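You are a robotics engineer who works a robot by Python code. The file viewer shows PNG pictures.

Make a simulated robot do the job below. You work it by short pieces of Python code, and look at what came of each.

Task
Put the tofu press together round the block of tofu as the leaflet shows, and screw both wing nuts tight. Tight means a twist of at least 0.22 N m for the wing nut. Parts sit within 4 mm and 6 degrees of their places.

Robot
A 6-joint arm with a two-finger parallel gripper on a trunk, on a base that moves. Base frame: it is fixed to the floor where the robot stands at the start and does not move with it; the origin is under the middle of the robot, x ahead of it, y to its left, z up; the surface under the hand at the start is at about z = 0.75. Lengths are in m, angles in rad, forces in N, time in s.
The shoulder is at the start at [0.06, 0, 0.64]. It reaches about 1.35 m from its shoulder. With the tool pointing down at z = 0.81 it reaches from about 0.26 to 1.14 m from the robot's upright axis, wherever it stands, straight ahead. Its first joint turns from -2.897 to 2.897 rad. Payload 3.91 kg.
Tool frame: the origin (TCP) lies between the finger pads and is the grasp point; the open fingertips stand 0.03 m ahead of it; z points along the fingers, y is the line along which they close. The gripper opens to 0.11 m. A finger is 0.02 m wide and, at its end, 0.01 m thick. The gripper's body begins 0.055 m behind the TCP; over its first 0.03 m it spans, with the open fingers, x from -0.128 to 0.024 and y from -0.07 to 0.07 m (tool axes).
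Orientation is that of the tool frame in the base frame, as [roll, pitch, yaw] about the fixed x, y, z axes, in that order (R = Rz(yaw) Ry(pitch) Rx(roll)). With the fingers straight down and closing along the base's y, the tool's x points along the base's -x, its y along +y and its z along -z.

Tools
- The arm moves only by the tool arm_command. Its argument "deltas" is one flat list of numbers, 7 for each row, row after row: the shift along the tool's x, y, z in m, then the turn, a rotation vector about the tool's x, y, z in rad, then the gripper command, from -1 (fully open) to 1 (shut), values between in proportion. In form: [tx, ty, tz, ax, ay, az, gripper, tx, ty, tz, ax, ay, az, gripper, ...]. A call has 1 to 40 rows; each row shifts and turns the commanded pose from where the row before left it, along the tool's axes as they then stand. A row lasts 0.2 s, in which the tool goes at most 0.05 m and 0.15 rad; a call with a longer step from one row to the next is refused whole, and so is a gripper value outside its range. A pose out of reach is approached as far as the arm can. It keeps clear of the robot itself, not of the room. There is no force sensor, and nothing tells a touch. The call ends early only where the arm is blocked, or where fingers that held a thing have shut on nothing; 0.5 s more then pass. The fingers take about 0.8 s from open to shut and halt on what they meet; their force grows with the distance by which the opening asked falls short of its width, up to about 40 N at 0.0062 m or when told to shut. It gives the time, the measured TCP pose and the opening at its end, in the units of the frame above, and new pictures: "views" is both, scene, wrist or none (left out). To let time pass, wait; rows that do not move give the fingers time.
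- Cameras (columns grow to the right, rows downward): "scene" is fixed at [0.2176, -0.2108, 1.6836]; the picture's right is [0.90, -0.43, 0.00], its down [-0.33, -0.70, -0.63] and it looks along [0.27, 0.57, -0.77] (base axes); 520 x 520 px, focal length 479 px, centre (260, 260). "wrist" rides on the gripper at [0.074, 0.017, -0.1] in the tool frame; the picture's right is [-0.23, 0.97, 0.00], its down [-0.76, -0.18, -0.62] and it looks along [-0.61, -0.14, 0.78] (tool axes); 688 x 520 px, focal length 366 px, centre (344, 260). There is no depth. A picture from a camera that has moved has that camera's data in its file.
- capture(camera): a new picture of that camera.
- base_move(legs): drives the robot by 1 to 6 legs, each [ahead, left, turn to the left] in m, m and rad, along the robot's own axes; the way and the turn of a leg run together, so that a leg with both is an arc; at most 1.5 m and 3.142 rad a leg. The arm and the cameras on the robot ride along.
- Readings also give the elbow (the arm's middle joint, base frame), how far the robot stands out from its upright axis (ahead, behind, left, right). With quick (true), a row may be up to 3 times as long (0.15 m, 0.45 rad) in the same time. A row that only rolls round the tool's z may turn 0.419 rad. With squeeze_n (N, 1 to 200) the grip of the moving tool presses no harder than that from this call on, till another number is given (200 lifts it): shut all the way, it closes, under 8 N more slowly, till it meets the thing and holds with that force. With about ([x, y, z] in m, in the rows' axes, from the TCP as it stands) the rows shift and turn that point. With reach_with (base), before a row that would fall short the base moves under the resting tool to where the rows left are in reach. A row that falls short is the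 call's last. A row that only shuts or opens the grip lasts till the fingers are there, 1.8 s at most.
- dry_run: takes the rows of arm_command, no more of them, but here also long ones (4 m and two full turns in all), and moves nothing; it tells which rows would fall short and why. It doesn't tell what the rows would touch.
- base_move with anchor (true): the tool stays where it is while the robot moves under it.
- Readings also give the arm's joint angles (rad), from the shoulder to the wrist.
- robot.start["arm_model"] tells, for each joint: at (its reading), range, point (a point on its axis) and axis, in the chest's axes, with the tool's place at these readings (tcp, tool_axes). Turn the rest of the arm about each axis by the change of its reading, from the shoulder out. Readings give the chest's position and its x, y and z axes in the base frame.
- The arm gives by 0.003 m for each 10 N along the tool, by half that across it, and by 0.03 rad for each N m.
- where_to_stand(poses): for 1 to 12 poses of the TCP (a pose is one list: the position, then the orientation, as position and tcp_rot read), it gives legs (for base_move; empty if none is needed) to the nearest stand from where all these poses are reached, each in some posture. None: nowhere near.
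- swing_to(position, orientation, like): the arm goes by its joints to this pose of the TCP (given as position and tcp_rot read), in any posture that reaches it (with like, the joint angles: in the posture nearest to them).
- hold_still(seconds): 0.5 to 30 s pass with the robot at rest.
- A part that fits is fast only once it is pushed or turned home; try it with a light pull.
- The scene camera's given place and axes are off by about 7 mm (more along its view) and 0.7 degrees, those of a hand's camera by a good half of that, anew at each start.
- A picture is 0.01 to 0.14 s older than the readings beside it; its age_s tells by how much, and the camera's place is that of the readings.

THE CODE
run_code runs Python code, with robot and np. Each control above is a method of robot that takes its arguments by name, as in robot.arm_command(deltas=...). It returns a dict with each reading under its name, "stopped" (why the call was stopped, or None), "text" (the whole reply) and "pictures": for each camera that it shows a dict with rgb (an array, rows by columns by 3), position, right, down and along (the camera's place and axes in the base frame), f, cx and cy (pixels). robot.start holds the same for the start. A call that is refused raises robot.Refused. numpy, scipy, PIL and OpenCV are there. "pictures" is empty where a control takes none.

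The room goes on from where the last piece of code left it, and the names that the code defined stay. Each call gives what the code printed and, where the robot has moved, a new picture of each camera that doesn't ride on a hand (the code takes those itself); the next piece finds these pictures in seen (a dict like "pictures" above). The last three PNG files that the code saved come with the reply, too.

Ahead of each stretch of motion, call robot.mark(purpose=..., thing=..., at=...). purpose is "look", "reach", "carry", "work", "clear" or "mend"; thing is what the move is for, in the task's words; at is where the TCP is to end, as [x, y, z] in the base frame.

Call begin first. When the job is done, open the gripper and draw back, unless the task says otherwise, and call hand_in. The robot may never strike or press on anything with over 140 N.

Request:
begin()

```text
The code runs in /workdir/runs/start0.
clock: 0.0
position: [0.388, 0.4504, 0.9937]
tcp_rot: [-3.139, 0.001, -3.141]
gripper_width: 0.1096
joint angles: [-0.942, -0.068, 0.0, 1.785, 0.0, 1.422, 0.942]
elbow: [0.0644, 0.0044, 1.234]
robot x, y, heading: [0.0007, -0.0034, 0.001]
stands out: [0.517, 0.305, 0.52, 0.305]
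chest position: [0.0602, 0.0003, 0.6403]
chest axes: [[1.0, 0.0, -0.002], [0.0, 1.0, -0.0014], [0.002, 0.0014, 1.0]]
at 0 s; pictures: scene
```

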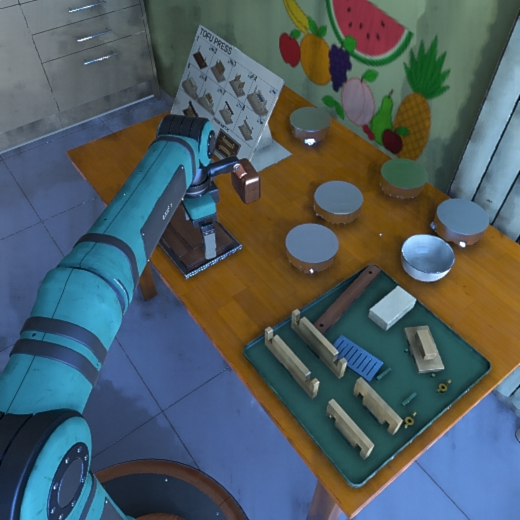

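```python
from PIL import Image
print(robot.start.keys())
print(robot.start['text'])
print(robot.start['arm_model'])
def sv(p,name,scale=2,box=None):
    im=Image.fromarray(p['rgb'])
    if box: im=im.crop(box)
    im=im.resize((int(im.width*scale),int(im.height*scale)),Image.LANCZOS)
    im.save(name)
S0=robot.capture(camera='scene')['pictures']['scene']
W0=robot.capture(camera='wrist')['pictures']['wrist']
print({k:v for k,v in S0.items() if k!='rgb'})
print({k:v for k,v in W0.items() if k!='rgb'})
sv(W0,'w0.png',2)
sv(S0,'s_leaf.png',7,(160,10,310,190))
sv(S0,'s_tray.png',4,(235,250,505,500))
```

```text
dict_keys(['stopped', 'text', 'clock', 'position', 'tcp_rot', 'gripper_width', 'joint angles', 'elbow', 'robot x, y, heading', 'stands out', 'chest position', 'chest axes', 'pictures', 'arm_model'])
clock: 0.0
position: [0.388, 0.4504, 0.9937]
tcp_rot: [-3.139, 0.001, -3.141]
gripper_width: 0.1096
joint angles: [-0.942, -0.068, 0.0, 1.785, 0.0, 1.422, 0.942]
elbow: [0.0644, 0.0044, 1.234]
robot x, y, heading: [0.0007, -0.0034, 0.001]
stands out: [0.517, 0.305, 0.52, 0.305]
chest position: [0.0602, 0.0003, 0.6403]
chest axes: [[1.0, 0.0, -0.002], [0.0, 1.0, -0.0014], [0.002, 0.0014, 1.0]]
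{'at': [-0.94283, -0.06754, 0.0, 1.78582, -0.0007, 1.42227, 0.94283], 'range': [[-2.86234, 2.86234], [-1.46608, 2.05949], [0.0, 0.0], [0.03491, 2.56563], [-2.86234, 2.86234], [-2.00713, 2.00713], [-3.00197, 3.00197]], 'point': [[-0.001, -0.0007, -0.1494], [-0.0013, -0.0009, 0.0006], [-0.0087, -0.0109, 0.178], [0.0012, 0.0032, 0.5952], [0.1069, 0.1489, 0.6157], [0.3232, 0.4468, 0.5618], [0.3234, 0.4469, 0.4918]], 'axis': [[0.002, 0.0014, -1.0], [-0.8093, 0.5874, -0.0008], [0.0, 0.0, 0.0], [-0.8093, 0.5874, -0.0008], [0.5814, 0.8007, -0.1446], [-0.8093, 0.5874, -0.0015], [0.0032, 0.0018, -1.0]], 'slides': [False, False, False, False, False, False, False], 'tcp': [0.3238, 0.4472, 0.3568], 'tool_axes': [[-1.0, -0.0001, -0.0032], [-0.0001, 1.0, 0.0018], [0.0032, 0.0018, -1.0]]}
{'position': array([ 0.2176, -0.2108,  1.6836]), 'right': array([ 0.9042, -0.4271,  0.    ]), 'down': array([-0.3306, -0.6998, -0.6333]), 'along': array([ 0.2705,  0.5726, -0.7739]), 'f': 479.1, 'cx': 260.0, 'cy': 260.0, 'age_s': 0.054}
{'position': array([0.3161, 0.4682, 1.0929]), 'right': array([ 0.2261,  0.9741, -0.0021]), 'down': array([ 0.763 , -0.1759,  0.622 ]), 'along': array([ 0.6055, -0.1422, -0.783 ]), 'f': 365.5, 'cx': 344.0, 'cy': 260.0, 'age_s': 0.045}
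at 0 s; pictures: w0.png, s_leaf.png, s_tray.png
```

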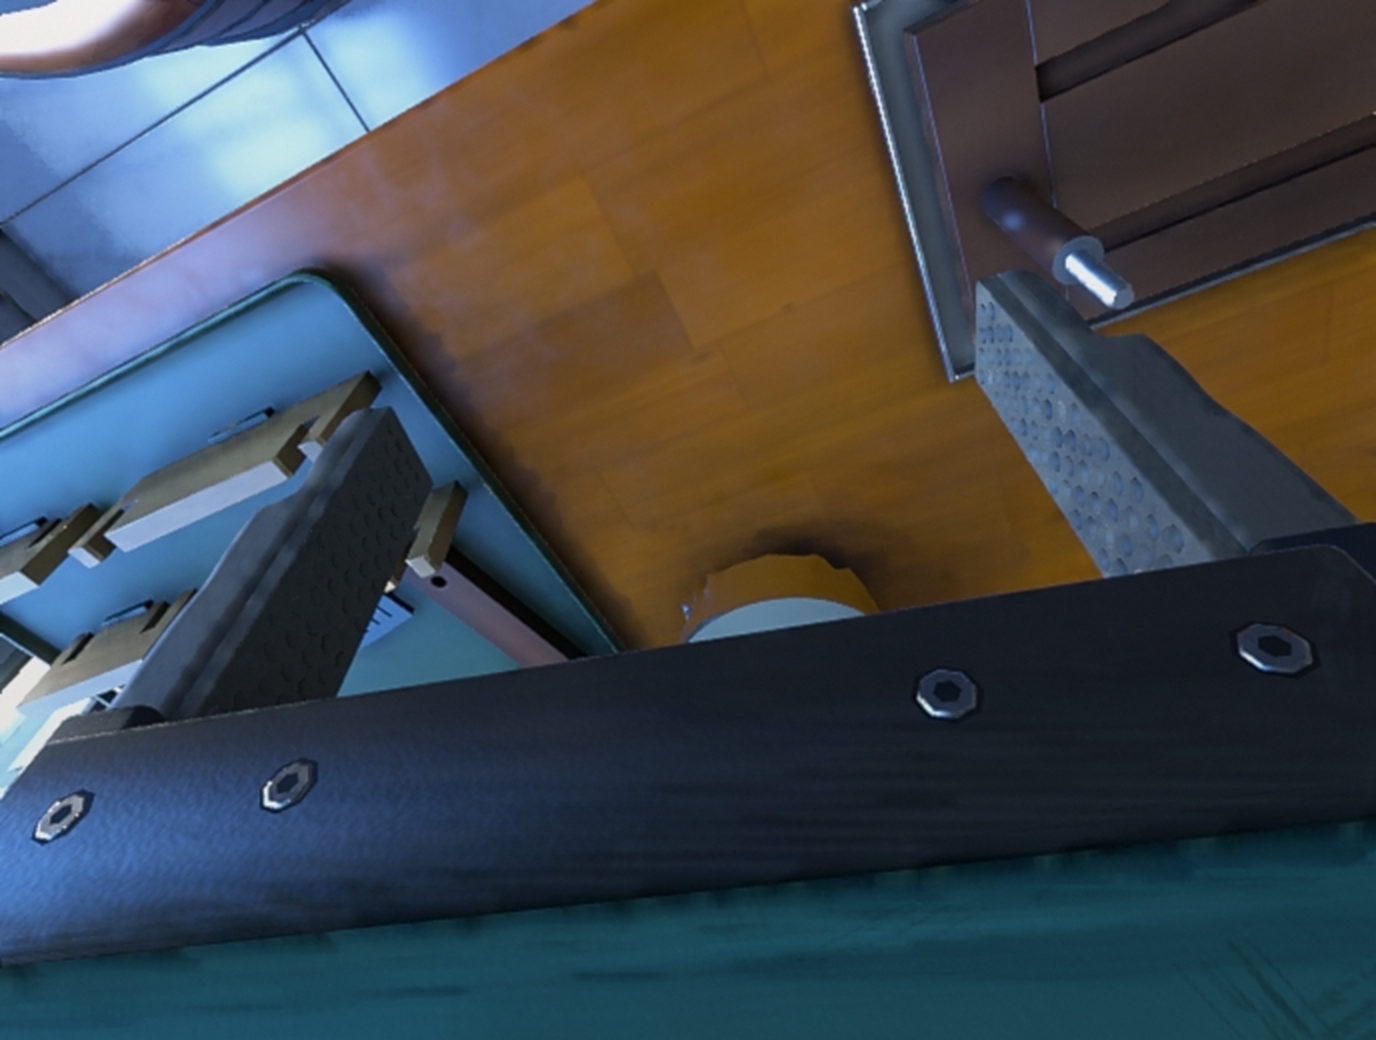

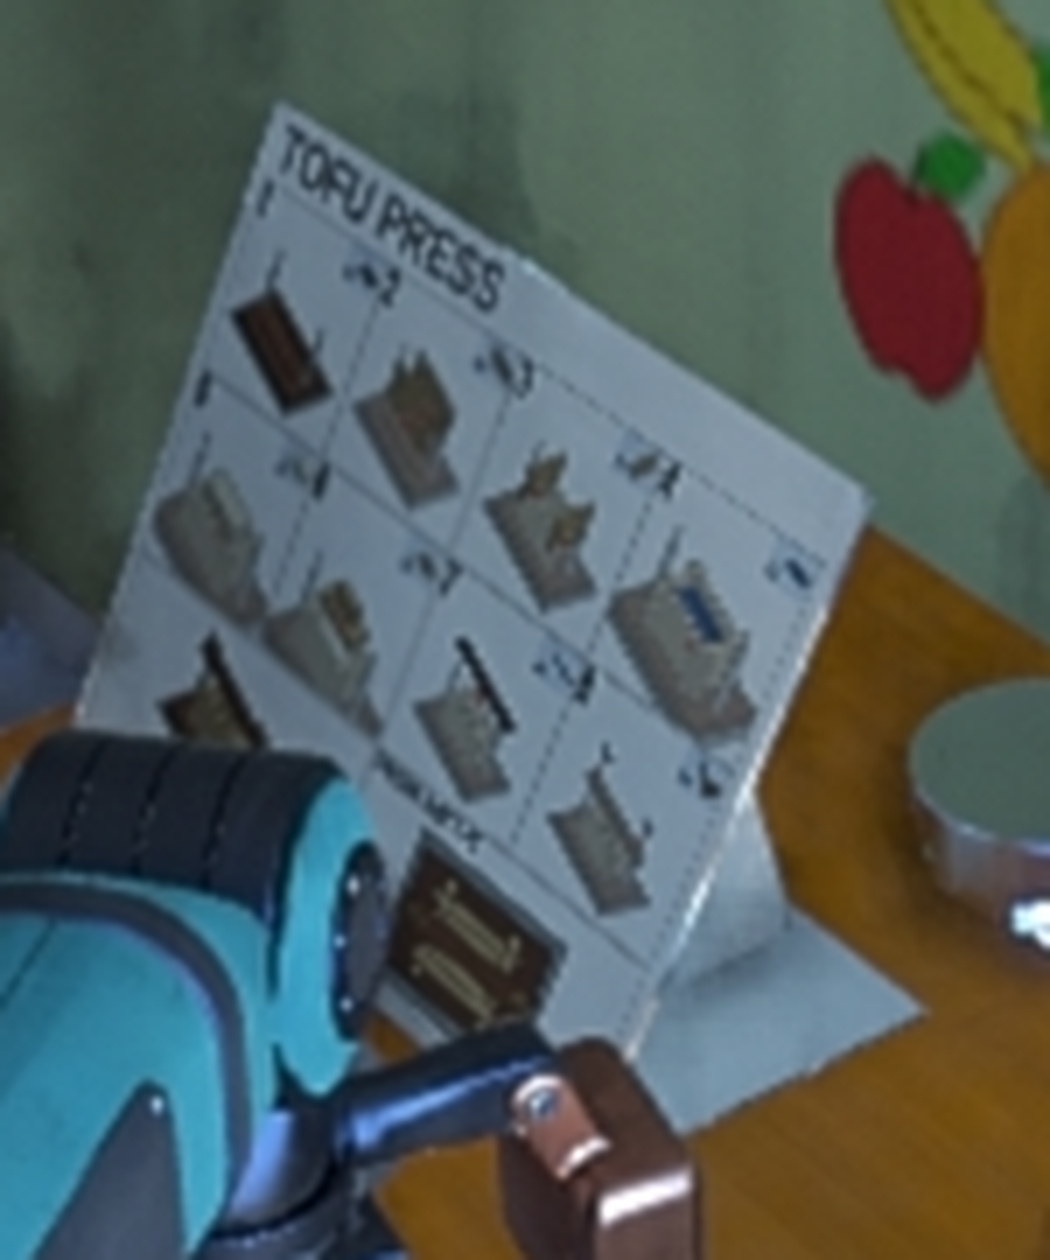

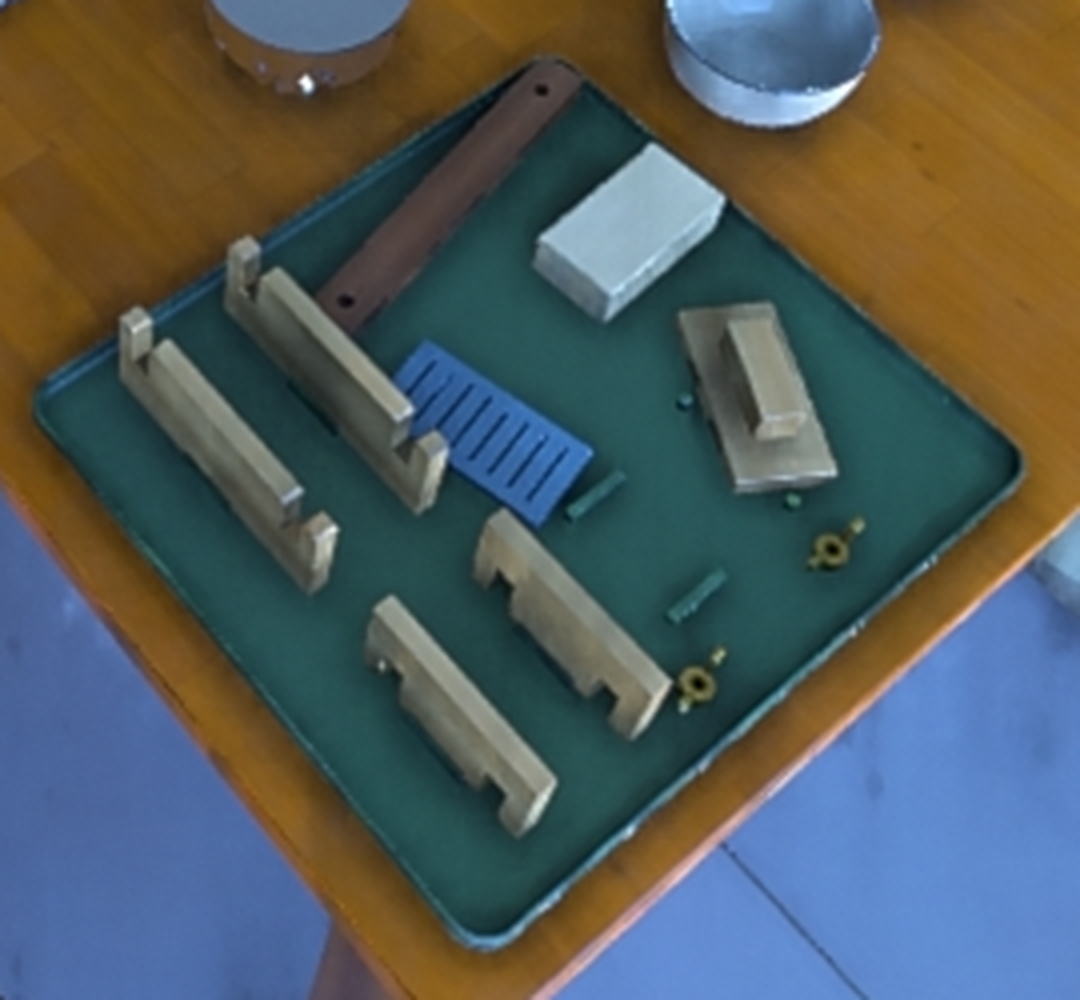

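```python
import cv2
from scipy.spatial.transform import Rotation as Rot
def avg(cam,n=6):
    ps=[robot.capture(camera=cam)['pictures'][cam] for _ in range(n)]
    p=dict(ps[-1]); p['rgb']=np.mean([q['rgb'].astype(float) for q in ps],0).round().astype(np.uint8)
    for k in ['position','right','down','along']: p[k]=np.mean([q[k] for q in ps],0)
    return p
def ray(p,u,v):
    d=p['along']+p['right']*(u-p['cx'])/p['f']+p['down']*(v-p['cy'])/p['f']
    return d/np.linalg.norm(d)
def bp(p,u,v,z):
    d=ray(p,u,v); return p['position']+d*(z-p['position'][2])/d[2]
def proj(p,X):
    X=np.asarray(X,float)-p['position']; zc=X@p['along']
    return np.stack([p['cx']+p['f']*(X@p['right'])/zc,p['cy']+p['f']*(X@p['down'])/zc],-1)
def ortho(p,z,x0,x1,y0,y1,res=0.001,name=None,grid=0.05,gam=1.0):
    # picture up = +x, left = +y
    xs=np.arange(x1,x0,-res); ys=np.arange(y1,y0,-res)
    Y,X=np.meshgrid(ys,xs); P=np.stack([X,Y,np.full_like(X,z)],-1)
    uv=proj(p,P).astype(np.float32)-0.5
    im=cv2.remap(p['rgb'],uv[...,0],uv[...,1],cv2.INTER_CUBIC)
    if gam!=1: im=(255*(im/255.)**gam).astype(np.uint8)
    if grid:
        ov=im.copy()
        for x in np.arange(np.ceil(x0/grid)*grid,x1,grid):
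            r=int(round((x1-x)/res)); cv2.line(ov,(0,r),(im.shape[1],r),(255,255,255),1); cv2.putText(im,'%.3f'%x,(2,r-2),0,0.4,(255,255,0),1);cv2.putText(ov,'%.3f'%x,(2,r-2),0,0.4,(255,255,0),1)
        for y in np.arange(np.ceil(y0/grid)*grid,y1,grid):
            c=int(round((y1-y)/res)); cv2.line(ov,(c,0),(c,im.shape[0]),(255,255,255),1); cv2.putText(im,'%.3f'%y,(c+2,12),0,0.4,(255,255,0),1);cv2.putText(ov,'%.3f'%y,(c+2,12),0,0.4,(255,255,0),1)
        im=cv2.addWeighted(im,0.75,ov,0.25,0)
    if name: Image.fromarray(im).save(name)
    return im
S0=avg('scene',10); W0=avg('wrist',6)
ortho(S0,0.75,0.15,1.15,-0.35,1.15,0.00125,'map.png',0.1)
sv(S0,'s.png',2.5)
# rectify leaflet
src=np.float32([[160+278/7,10+100/7],[160+872/7,10+493/7],[160+630/7,10+1065/7],[160+75/7,10+720/7]])
dst=np.float32([[50,50],[1050,50],[1050,950],[50,950]])
H=cv2.getPerspectiveTransform(src-0.5,dst)
Image.fromarray(cv2.warpPerspective(S0['rgb'],H,(1100,1100),flags=cv2.INTER_LANCZOS4)).save('leaf.png')
print(robot.capture(camera='scene')['text'])
```

```text
taken
at 0 s; pictures: map.png, s.png, leaf.png
```

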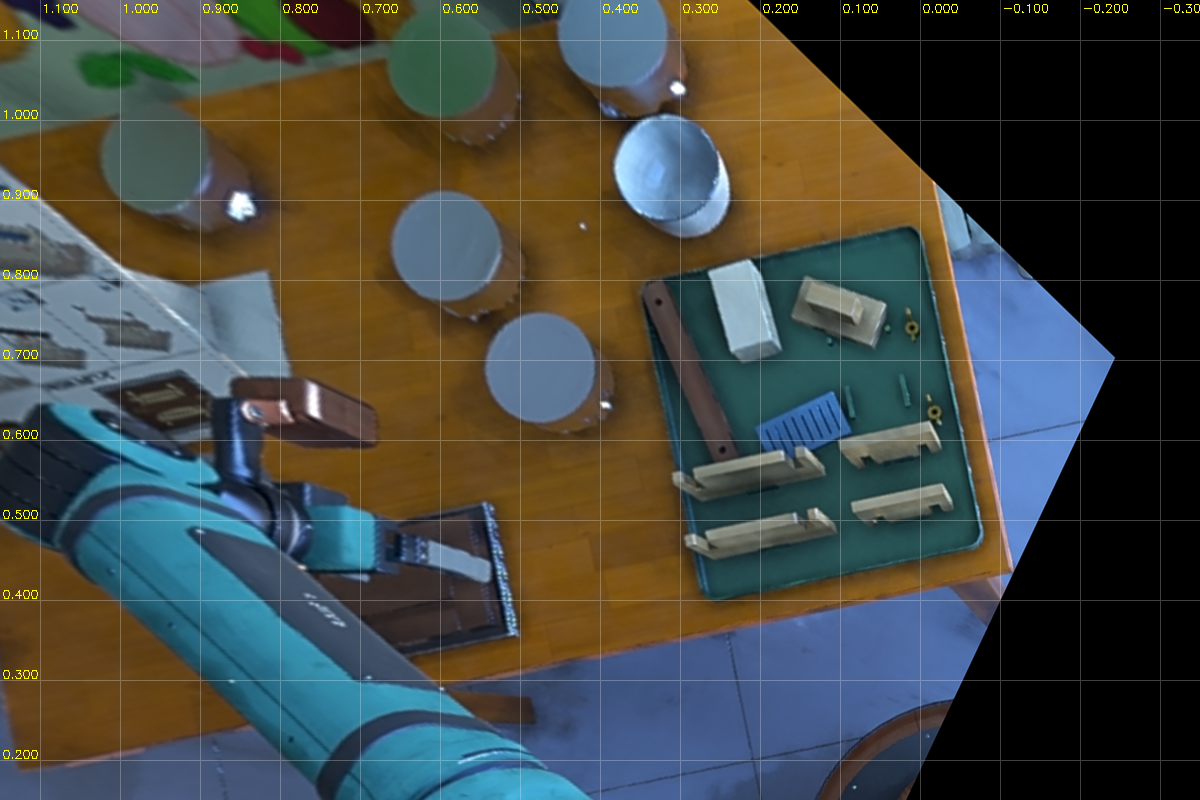

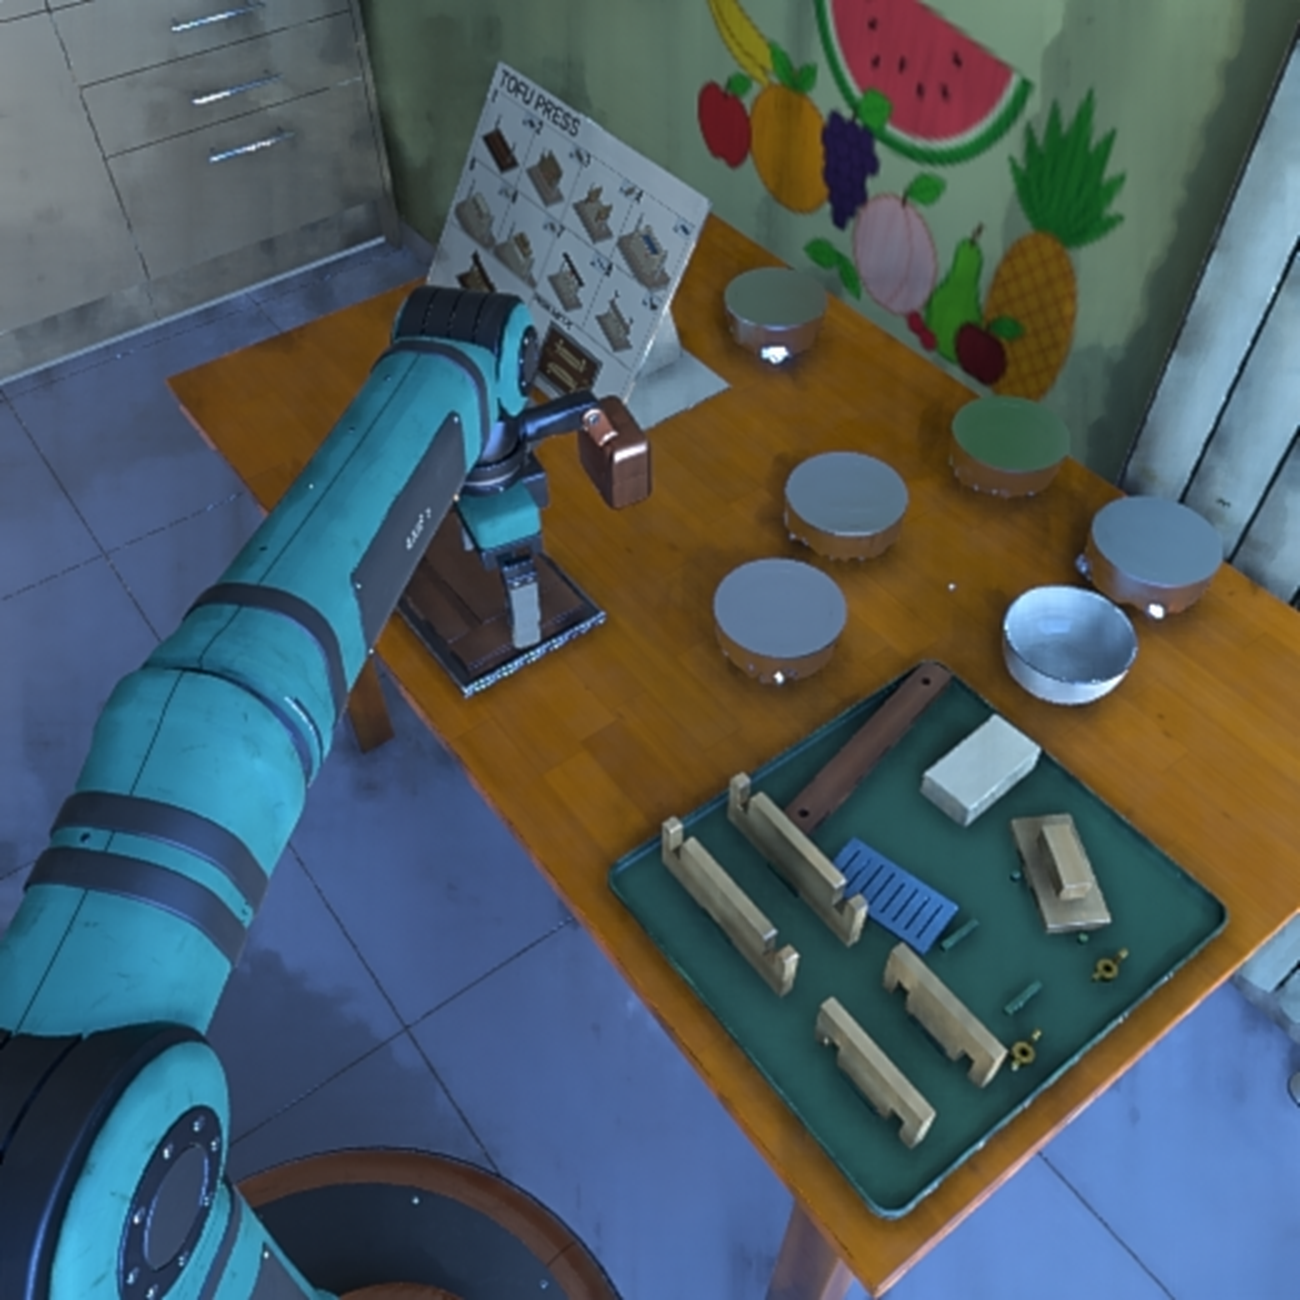

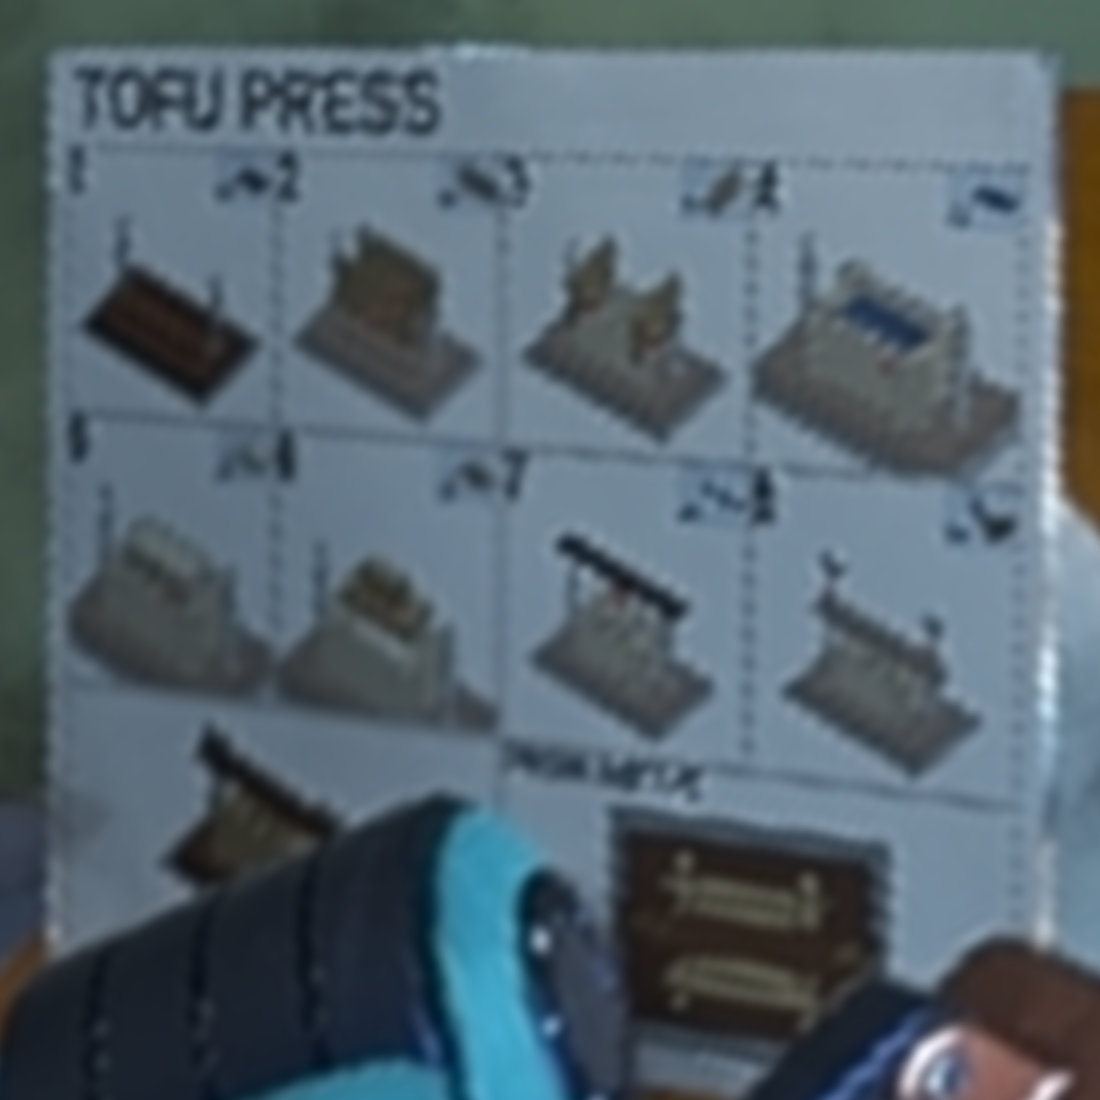

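```python
np.set_printoptions(precision=4,suppress=True,linewidth=150)
a=bp(S0,876/2.5,1290/2.5,0.75); b=bp(S0,167/2.5,381/2.5,0.75); print(a,b)
th=np.arctan2(-(b-a)[0],(b-a)[1]); print(np.degrees(th))
U=np.array([np.cos(th),np.sin(th),0]); V=np.array([-np.sin(th),np.cos(th),0]); Z=np.array([0,0,1.])
def bpl(p,u,v,P0,n):
    d=ray(p,u,v); return p['position']+d*((P0-p['position'])@n)/(d@n)
c=bp(S0,729/2.5,385/2.5,0.752); print('stand corner',c)
TR=bpl(S0,711/2.5,203/2.5,c,V); R2=bpl(S0,628/2.5,405/2.5,c,V); print(TR,R2)
TL=bp(S0,499/2.5,62/2.5,TR[2]); print(TL)
pb=bp(W0,503,100,0.765); print('post base',pb)
def vert(p,u,v,xy):
    d=ray(p,u,v); t=((np.asarray(xy[:2])-p['position'][:2])@d[:2])/(d[:2]@d[:2]); return p['position']+t*d
print(vert(W0,539,130,pb),vert(W0,560,147,pb))
sv(W0,'w0.png',4,(400,0,688,220))
```

```text
[ 0.4396 -0.1117  0.75  ] [0.1882 1.1223 0.75  ]
11.512604042967336
stand corner [0.8104 0.817  0.752 ]
[0.77   0.8088 1.0086] [0.6608 0.7866 0.7954]
[0.6824 1.2033 1.0086]
post base [0.4309 0.5795 0.765 ]
[0.431  0.5794 0.8388] [0.4309 0.5795 0.8701]
at 0 s; pictures: w0.png
```

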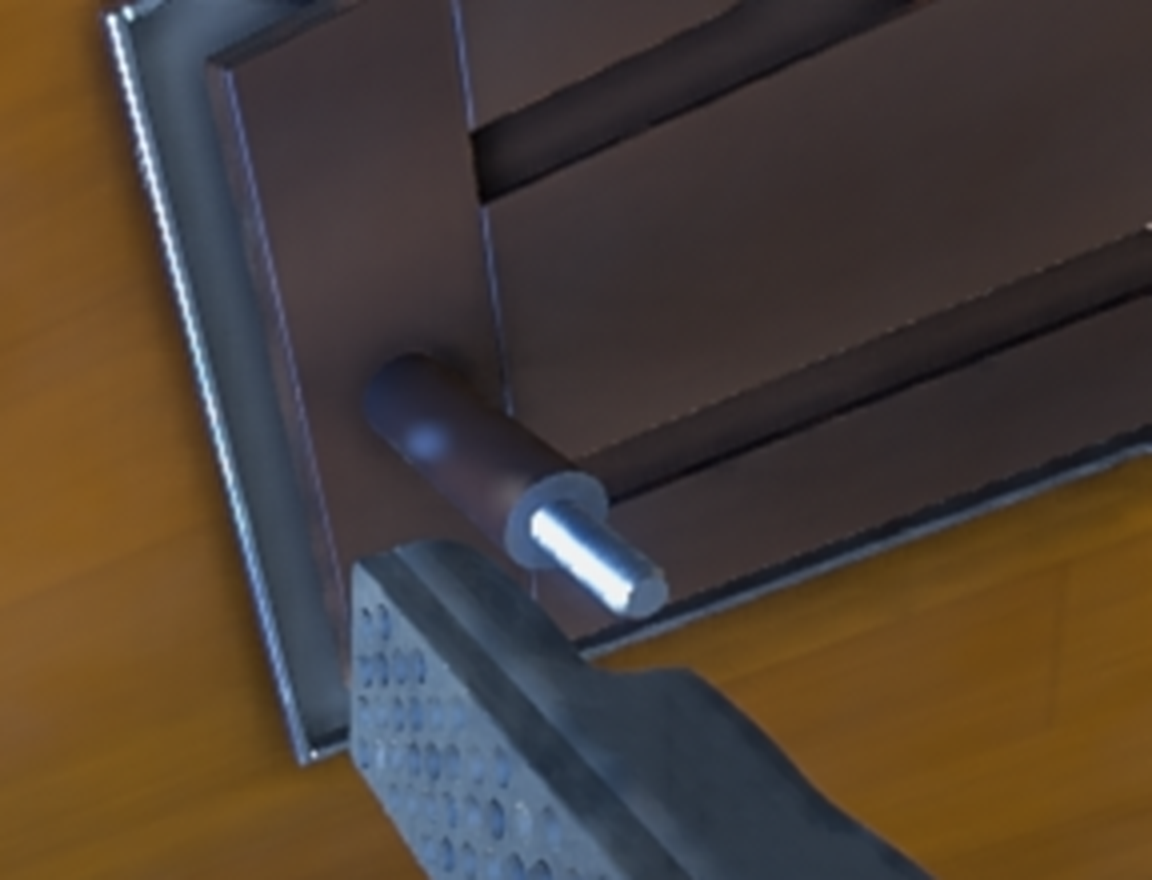

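```python
R0=np.diag([-1.,1,-1])
def Rz(a): return Rot.from_rotvec([0,0,a]).as_matrix()
def Ry(a): return Rot.from_rotvec([0,a,0]).as_matrix()
def Rx(a): return Rot.from_rotvec([a,0,0]).as_matrix()
def RT(yaw,tilt=0,roll=0): return Rz(np.radians(yaw))@Ry(-np.radians(tilt))@Rx(np.radians(roll))@R0
def pose(r): return np.array(r['position'],float),Rot.from_euler('xyz',r['tcp_rot']).as_matrix()
last=robot.start
print(last['position'],last['tcp_rot'])
p,R=pose(last)
camR_n=R.T@np.stack([W0['right'],W0['down'],W0['along']],1); camt_n=R.T@(W0['position']-p)
print(camR_n,camt_n)
def vcam(p,R,cR=None,ct=None):
    cR=camR_n if cR is None else cR; ct=camt_n if ct is None else ct
    A=R@cR
    return dict(position=p+R@ct,right=A[:,0],down=A[:,1],along=A[:,2],f=365.5,cx=344.,cy=260.)
sl=(R2-TR)/np.linalg.norm(R2-TR)
LC=np.array([TL+sl*0.03,TR+sl*0.03,TR+sl*0.285,TL+sl*0.285])
for pp,yw,tl in [((0.42,0.80,1.05),40,38),((0.42,0.80,1.05),35,36),((0.42,0.85,1.05),30,34),((0.40,0.76,1.05),45,38)]:
    print(pp,yw,tl,proj(vcam(np.array(pp),RT(yw,tl)),LC).round().tolist())
Bc=np.array([0.41,0.68,0.765])
BC=np.array([Bc+a*U*0.075+b*V*0.14 for a,b in [(1,1),(1,-1),(-1,-1),(-1,1)]])
for pp,yw,tl in [((0.40,0.66,1.0),20,0),((0.40,0.66,0.98),20,0),((0.39,0.67,0.98),25,0),((0.39,0.68,0.98),25,5)]:
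    print(pp,yw,tl,proj(vcam(np.array(pp),RT(yw,tl)),BC).round().tolist())
```

```text
[0.388, 0.4504, 0.9937] [-3.139, 0.001, -3.141]
[[-0.2267 -0.7635 -0.6046]
 [ 0.974  -0.178  -0.1405]
 [-0.0002 -0.6208  0.784 ]] [ 0.0718  0.0176 -0.0993]
(0.42, 0.8, 1.05) 40 38 [[485.0, 262.0], [197.0, 283.0], [181.0, 39.0], [504.0, 79.0]]
(0.42, 0.8, 1.05) 35 36 [[517.0, 266.0], [225.0, 290.0], [206.0, 57.0], [531.0, 76.0]]
(0.42, 0.85, 1.05) 30 34 [[523.0, 269.0], [207.0, 299.0], [181.0, 66.0], [528.0, 64.0]]
(0.4, 0.76, 1.05) 45 38 [[463.0, 272.0], [201.0, 287.0], [197.0, 59.0], [483.0, 109.0]]
(0.4, 0.66, 1.0) 20 0 [[512.0, 167.0], [229.0, 188.0], [175.0, 9.0], [555.0, -29.0]]
(0.4, 0.66, 0.98) 20 0 [[520.0, 176.0], [224.0, 198.0], [165.0, 11.0], [568.0, -29.0]]
(0.39, 0.67, 0.98) 25 0 [[493.0, 197.0], [203.0, 195.0], [154.0, 6.0], [548.0, 9.0]]
(0.39, 0.68, 0.98) 25 5 [[481.0, 173.0], [184.0, 174.0], [117.0, -30.0], [540.0, -27.0]]
at 0 s; pictures: none, as the robot has not moved
```

```python
from scipy.spatial.transform import Slerp
from scipy.interpolate import CubicSpline, PchipInterpolator
cmd_p,cmd_R=pose(robot.start); cmd_g=-1.0
LOG=[]
def gw(w): return float(np.clip(1-2*w/0.11,-1,1))
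def send(poses,gs,**kw):
    global cmd_p,cmd_R,cmd_g,last
    for i in range(0,len(poses),40):
        rows=[]; p,R=cmd_p,cmd_R
        for (q,Q),g in zip(poses[i:i+40],gs[i:i+40]):
            rows+=list(R.T@(q-p))+list(Rot.from_matrix(R.T@Q).as_rotvec())+[float(g)]; p,R=q,Q
        r=robot.arm_command(deltas=[float(x) for x in rows],**kw)
        cmd_p,cmd_R,cmd_g=np.array(p),np.array(R),g; last=r
        mp,mR=pose(r)
        LOG.append(dict(cp=cmd_p,cR=cmd_R,mp=mp,mR=mR,q=np.array(r['joint angles']),w=r['gripper_width'],t=r['clock']))
        print('t %.1f'%r['clock'],'pos',mp,'err mm',((mp-cmd_p)*1000).round(1),'rot mrad',(Rot.from_matrix(mR@cmd_R.T).as_rotvec()*1000).round(1),'w',r['gripper_width'],'stop',r['stopped'],'q',r['joint angles'])
        if r['stopped']: print(r['text']); break
    return r
def path(wps,v=0.04,w=0.13,blend=0.03,vend=None):
    """wps: list of (p,R); rounded corners, eased ends"""
    P=[cmd_p]+[np.array(a[0],float) for a in wps]; Rs=[cmd_R]+[a[1] for a in wps]
    L=[max(np.linalg.norm(P[i+1]-P[i])/v,np.linalg.norm(Rot.from_matrix(Rs[i].T@Rs[i+1]).as_rotvec())/w,1e-4) for i in range(len(wps))]
    s=np.r_[0,np.cumsum(L)]; sl_=Slerp(s,Rot.from_matrix(Rs)); P=np.array(P)
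    def lin(t): return np.array([np.interp(t,s,P[:,k]) for k in range(3)])
    def at(t):
        for i in range(1,len(s)-1):
            b=min(blend/v,L[i-1]/2,L[i]/2)
            if abs(t-s[i])<b:
                u=(t-s[i]+b)/(2*b)
                return (1-u)**2*lin(s[i]-b)+2*u*(1-u)*P[i]+u*u*lin(s[i]+b)
        return lin(t)
    n=max(1,int(np.ceil(s[-1])))
    while True:
        wt=np.minimum(1,np.minimum((np.arange(n)+1)/2.5,(n-np.arange(n))/3.))
        if wt.sum()>=s[-1]: break
        n+=1
    ts=np.minimum(np.cumsum(wt)/wt.sum()*s[-1],s[-1])
    return [(at(t),sl_(t).as_matrix()) for t in ts]
def go(wps,g=None,v=0.04,w=0.13,blend=0.03,gfrom=0.0,**kw):
    ps=path(wps,v,w,blend); n=len(ps)
    gs=[cmd_g if (g is None or i<gfrom*n) else g for i in range(n)]
    return send(ps,gs,**kw)
PICS={}
def shot(name,n=4,show=True,scale=2):
    p=avg('wrist',n); p['cp'],p['cR']=cmd_p.copy(),cmd_R.copy(); p['mp'],p['mR']=pose(last); p['q']=np.array(last['joint angles']); p['w']=last['gripper_width']
    PICS[name]=p
    print(name,'cam in tool(meas)',p['mR'].T@(p['position']-p['mp']),'(cmd)',cmd_R.T@(p['position']-cmd_p))
    if show: sv(p,name+'.png',scale)
    return p
shot('a0',show=False)
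robot.mark(purpose='look',thing='base of the tofu press and the leaflet',at=[0.42,0.80,1.05])
go([((0.385,0.665,0.99),RT(25))])
shot('a1');
```

```text
a0 cam in tool(meas) [ 0.0718  0.0176 -0.0993] (cmd) [ 0.0718  0.0176 -0.0993]
t 2.9 pos [0.3859 0.664  0.9903] err mm [ 0.9 -1.   0.3] rot mrad [-1.4 -0.7 -4.7] w 0.1096 stop None q [-1.117, 0.239, 0.0, 1.428, -0.002, 1.473, 0.686]
a1 cam in tool(meas) [ 0.0747  0.0174 -0.1007] (cmd) [ 0.0742  0.0166 -0.101 ]
at 3 s; pictures: scene, a1.png
```

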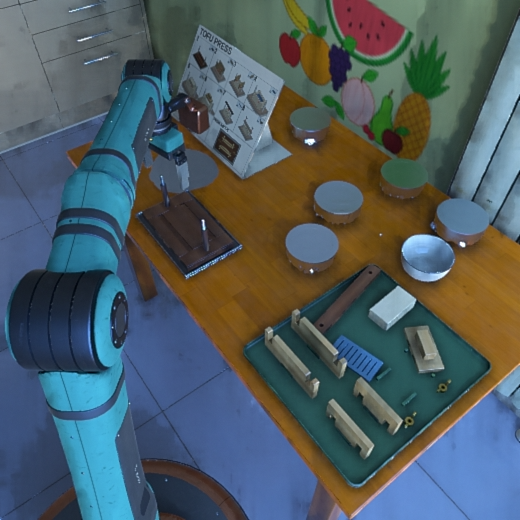

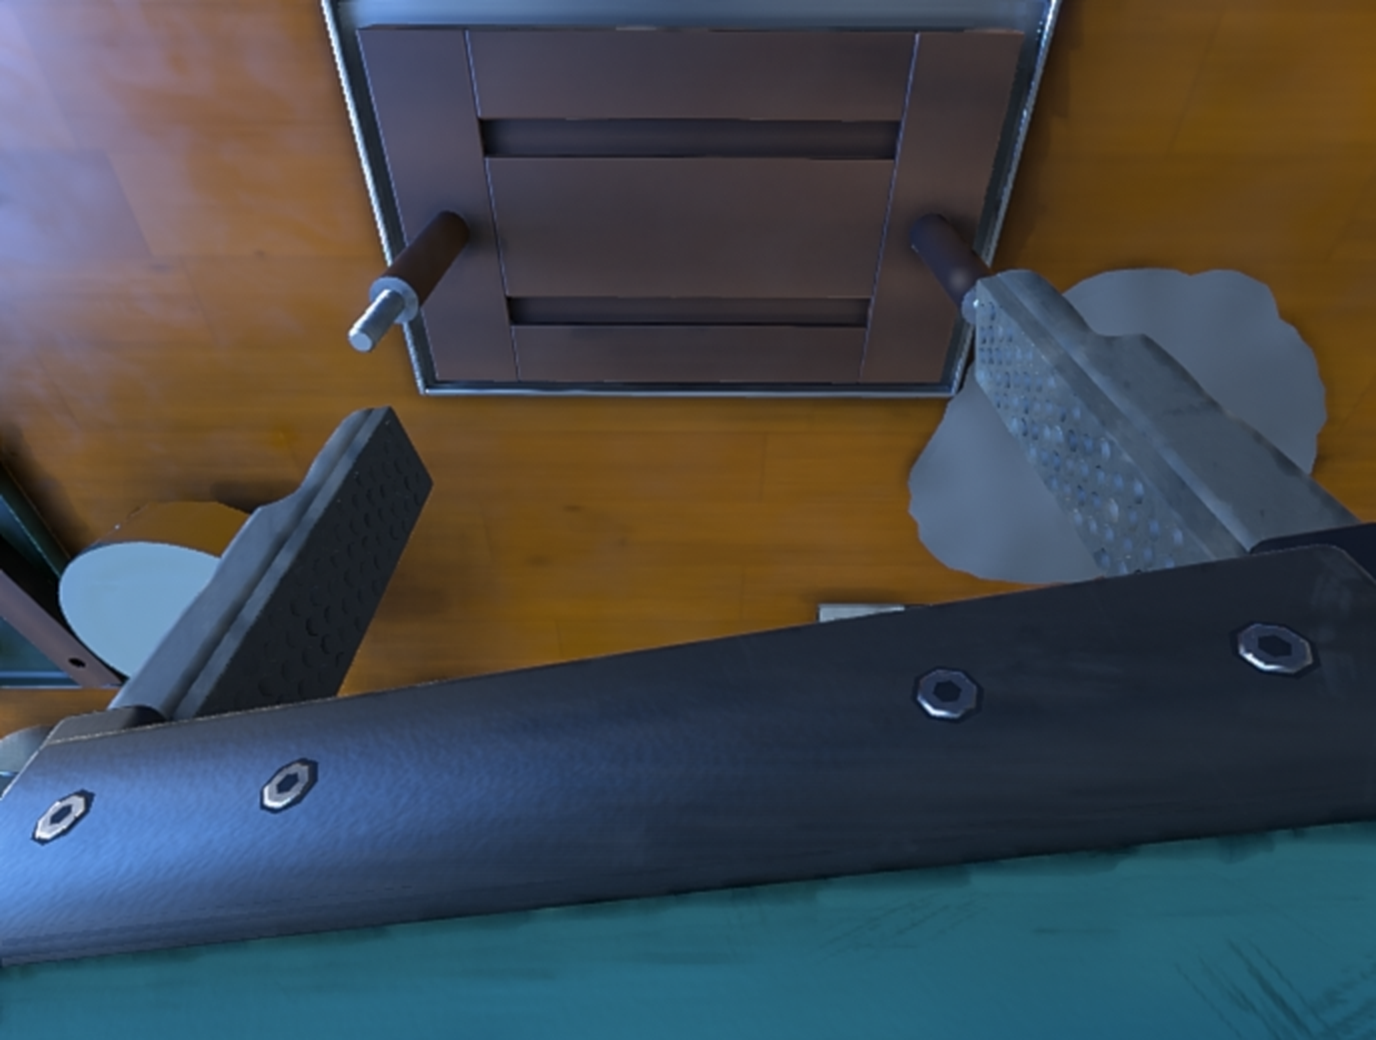

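```python
S1=avg('scene',8)
go([((0.42,0.80,1.05),RT(40,38))])
shot('a2',6,scale=1)
sv(PICS['a2'],'leaf.png',4,(165,20,525,330))
Image.open('leaf.png').rotate(180).save('leaf.png')
```

```text
t 5.1 pos [0.4193 0.7985 1.051 ] err mm [-0.7 -1.5  1. ] rot mrad [-2.4  2.2  0.1] w 0.1096 stop None q [-1.222, 0.284, 0.0, 1.332, -0.384, 0.963, 0.653]
a2 cam in tool(meas) [ 0.0731  0.0171 -0.1   ] (cmd) [ 0.0733  0.0164 -0.102 ]
at 5 s; pictures: scene, a2.png, leaf.png
```

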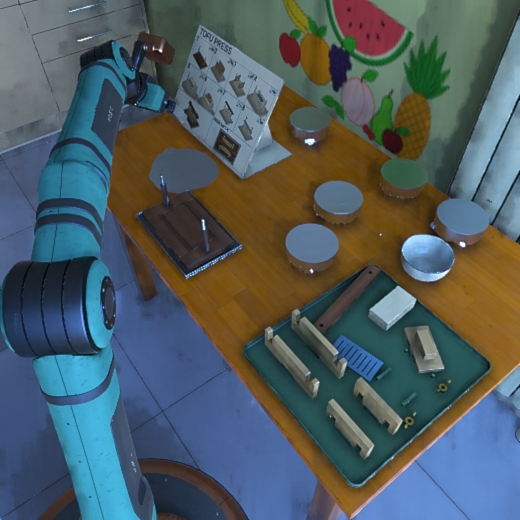

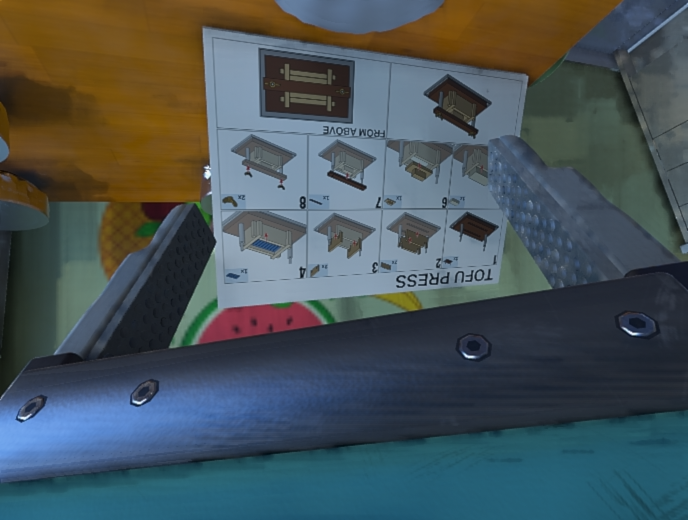

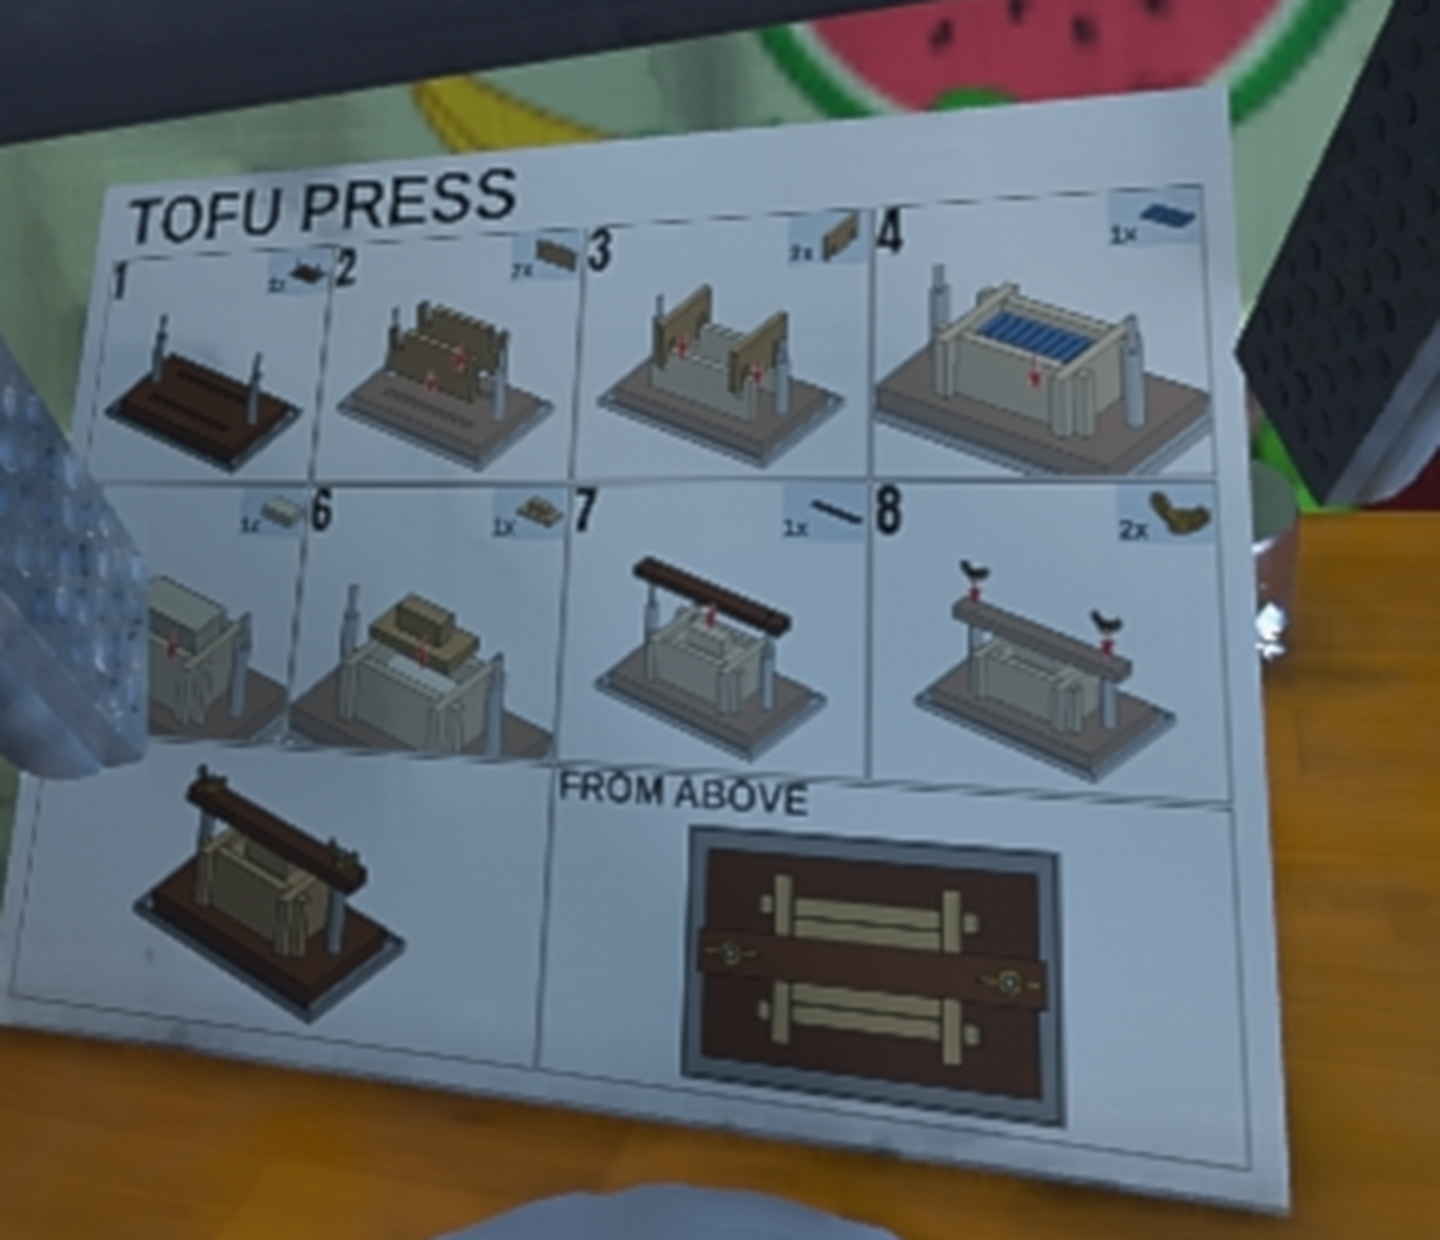

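```python
S2=avg('scene',8)
camt_n=np.array([0.074,0.017,-0.1])
As=[PICS[k]['mR'].T@np.stack([PICS[k]['right'],PICS[k]['down'],PICS[k]['along']],1) for k in PICS]
camR_n=Rot.from_matrix(As).mean().as_matrix(); print(camR_n)
tc=vcam(np.zeros(3),np.eye(3))
for sy in (1,-1):
    for sx in (1,-1): print(sx,sy,proj(tc,[sx*0.01,sy*0.0548,0.03]))
def mont(items,name,half=14,sc=10,cols=5,gam=0.7,cross=True):
    tiles=[]
    for it in items:
        p,u,v=it[:3]; lab=it[3] if len(it)>3 else ''
        if isinstance(p,str): p=PICS[p]
        n=2*half*sc
        M=np.array([[1/sc,0,u-half-0.5+0.5/sc],[0,1/sc,v-half-0.5+0.5/sc]])
        t=cv2.warpAffine(p['rgb'],M,(n,n),flags=cv2.INTER_CUBIC|cv2.WARP_INVERSE_MAP).astype(float)
        lo,hi=np.percentile(t,0.5),np.percentile(t,99)
        t=(255*np.clip((t-lo)/(hi-lo+1e-6),0,1)**gam).astype(np.uint8).copy()
        c=n//2
        if cross:
            for d in [(1,0),(-1,0),(0,1),(0,-1)]: cv2.line(t,(c+4*d[0],c+4*d[1]),(c+12*d[0],c+12*d[1]),(255,0,0),1)
        cv2.putText(t,'%s %.1f,%.1f'%(lab,u,v),(3,13),0,0.45,(0,255,0),1); cv2.rectangle(t,(0,0),(n-1,n-1),(0,0,0),1)
        tiles.append(t)
    while len(tiles)%cols: tiles.append(np.zeros_like(tiles[0]))
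    Image.fromarray(np.vstack([np.hstack(tiles[i:i+cols]) for i in range(0,len(tiles),cols)])).save(name)
def zoom(p,name,box,sc,gam=0.7):
    if isinstance(p,str): p=PICS[p]
    im=Image.fromarray((255*(p['rgb']/255.)**gam).astype(np.uint8)).crop(box)
    im.resize((int(im.width*sc),int(im.height*sc)),Image.BICUBIC).save(name)
PICS['S']=S2
mont([('a1',240.5,59.5,'gNRn'),('a1',243,78.5,'gNRf'),('a1',451,60.5,'gNLn'),('a1',447.5,79.5,'gNLf'),('a1',179,14.5,'cNR'),
      ('a1',253.5,148.5,'gFRn'),('a1',255.5,162.5,'gFRf'),('a1',436,149.5,'gFLn'),('a1',434,163.5,'gFLf'),('a1',511,16.5,'cNL'),
      ('a1',219,190,'cFR'),('a1',469.5,191.5,'cFL'),('a1',180.5,170.5,'studR'),('a1',196.5,150,'shR'),('a0',560.5,148.5,'studR'),
      ('a0',517.5,33,'gNRn'),('a0',520.5,51,'gNRf'),('a0',457,17,'cNR'),('a0',539,130.5,'shR')],'m.png')
mont([('a1',488.5,140.5,'f++'),('a1',487.5,188.5,'f-+'),('a1',195.5,203,'f+-'),('a1',216.5,243.5,'f--'),('a2',488.5,140.5,'f++'),('a2',487.5,188.5,'f-+'),('a2',195.5,203,'f+-'),('a2',216.5,243.5,'f--')],'m2.png',cols=4)
zoom('S','sb.png',(125,165,255,290),9)
```

```text
[[-0.2262 -0.7627 -0.6059]
 [ 0.9741 -0.1768 -0.1412]
 [ 0.0006 -0.6221  0.7829]]
1 1 [482.8554 155.2672]
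-1 1 [482.6597 201.7211]
1 -1 [209.66   213.0181]
-1 -1 [229.8169 250.759 ]
at 5 s; pictures: m.png, m2.png, sb.png
```

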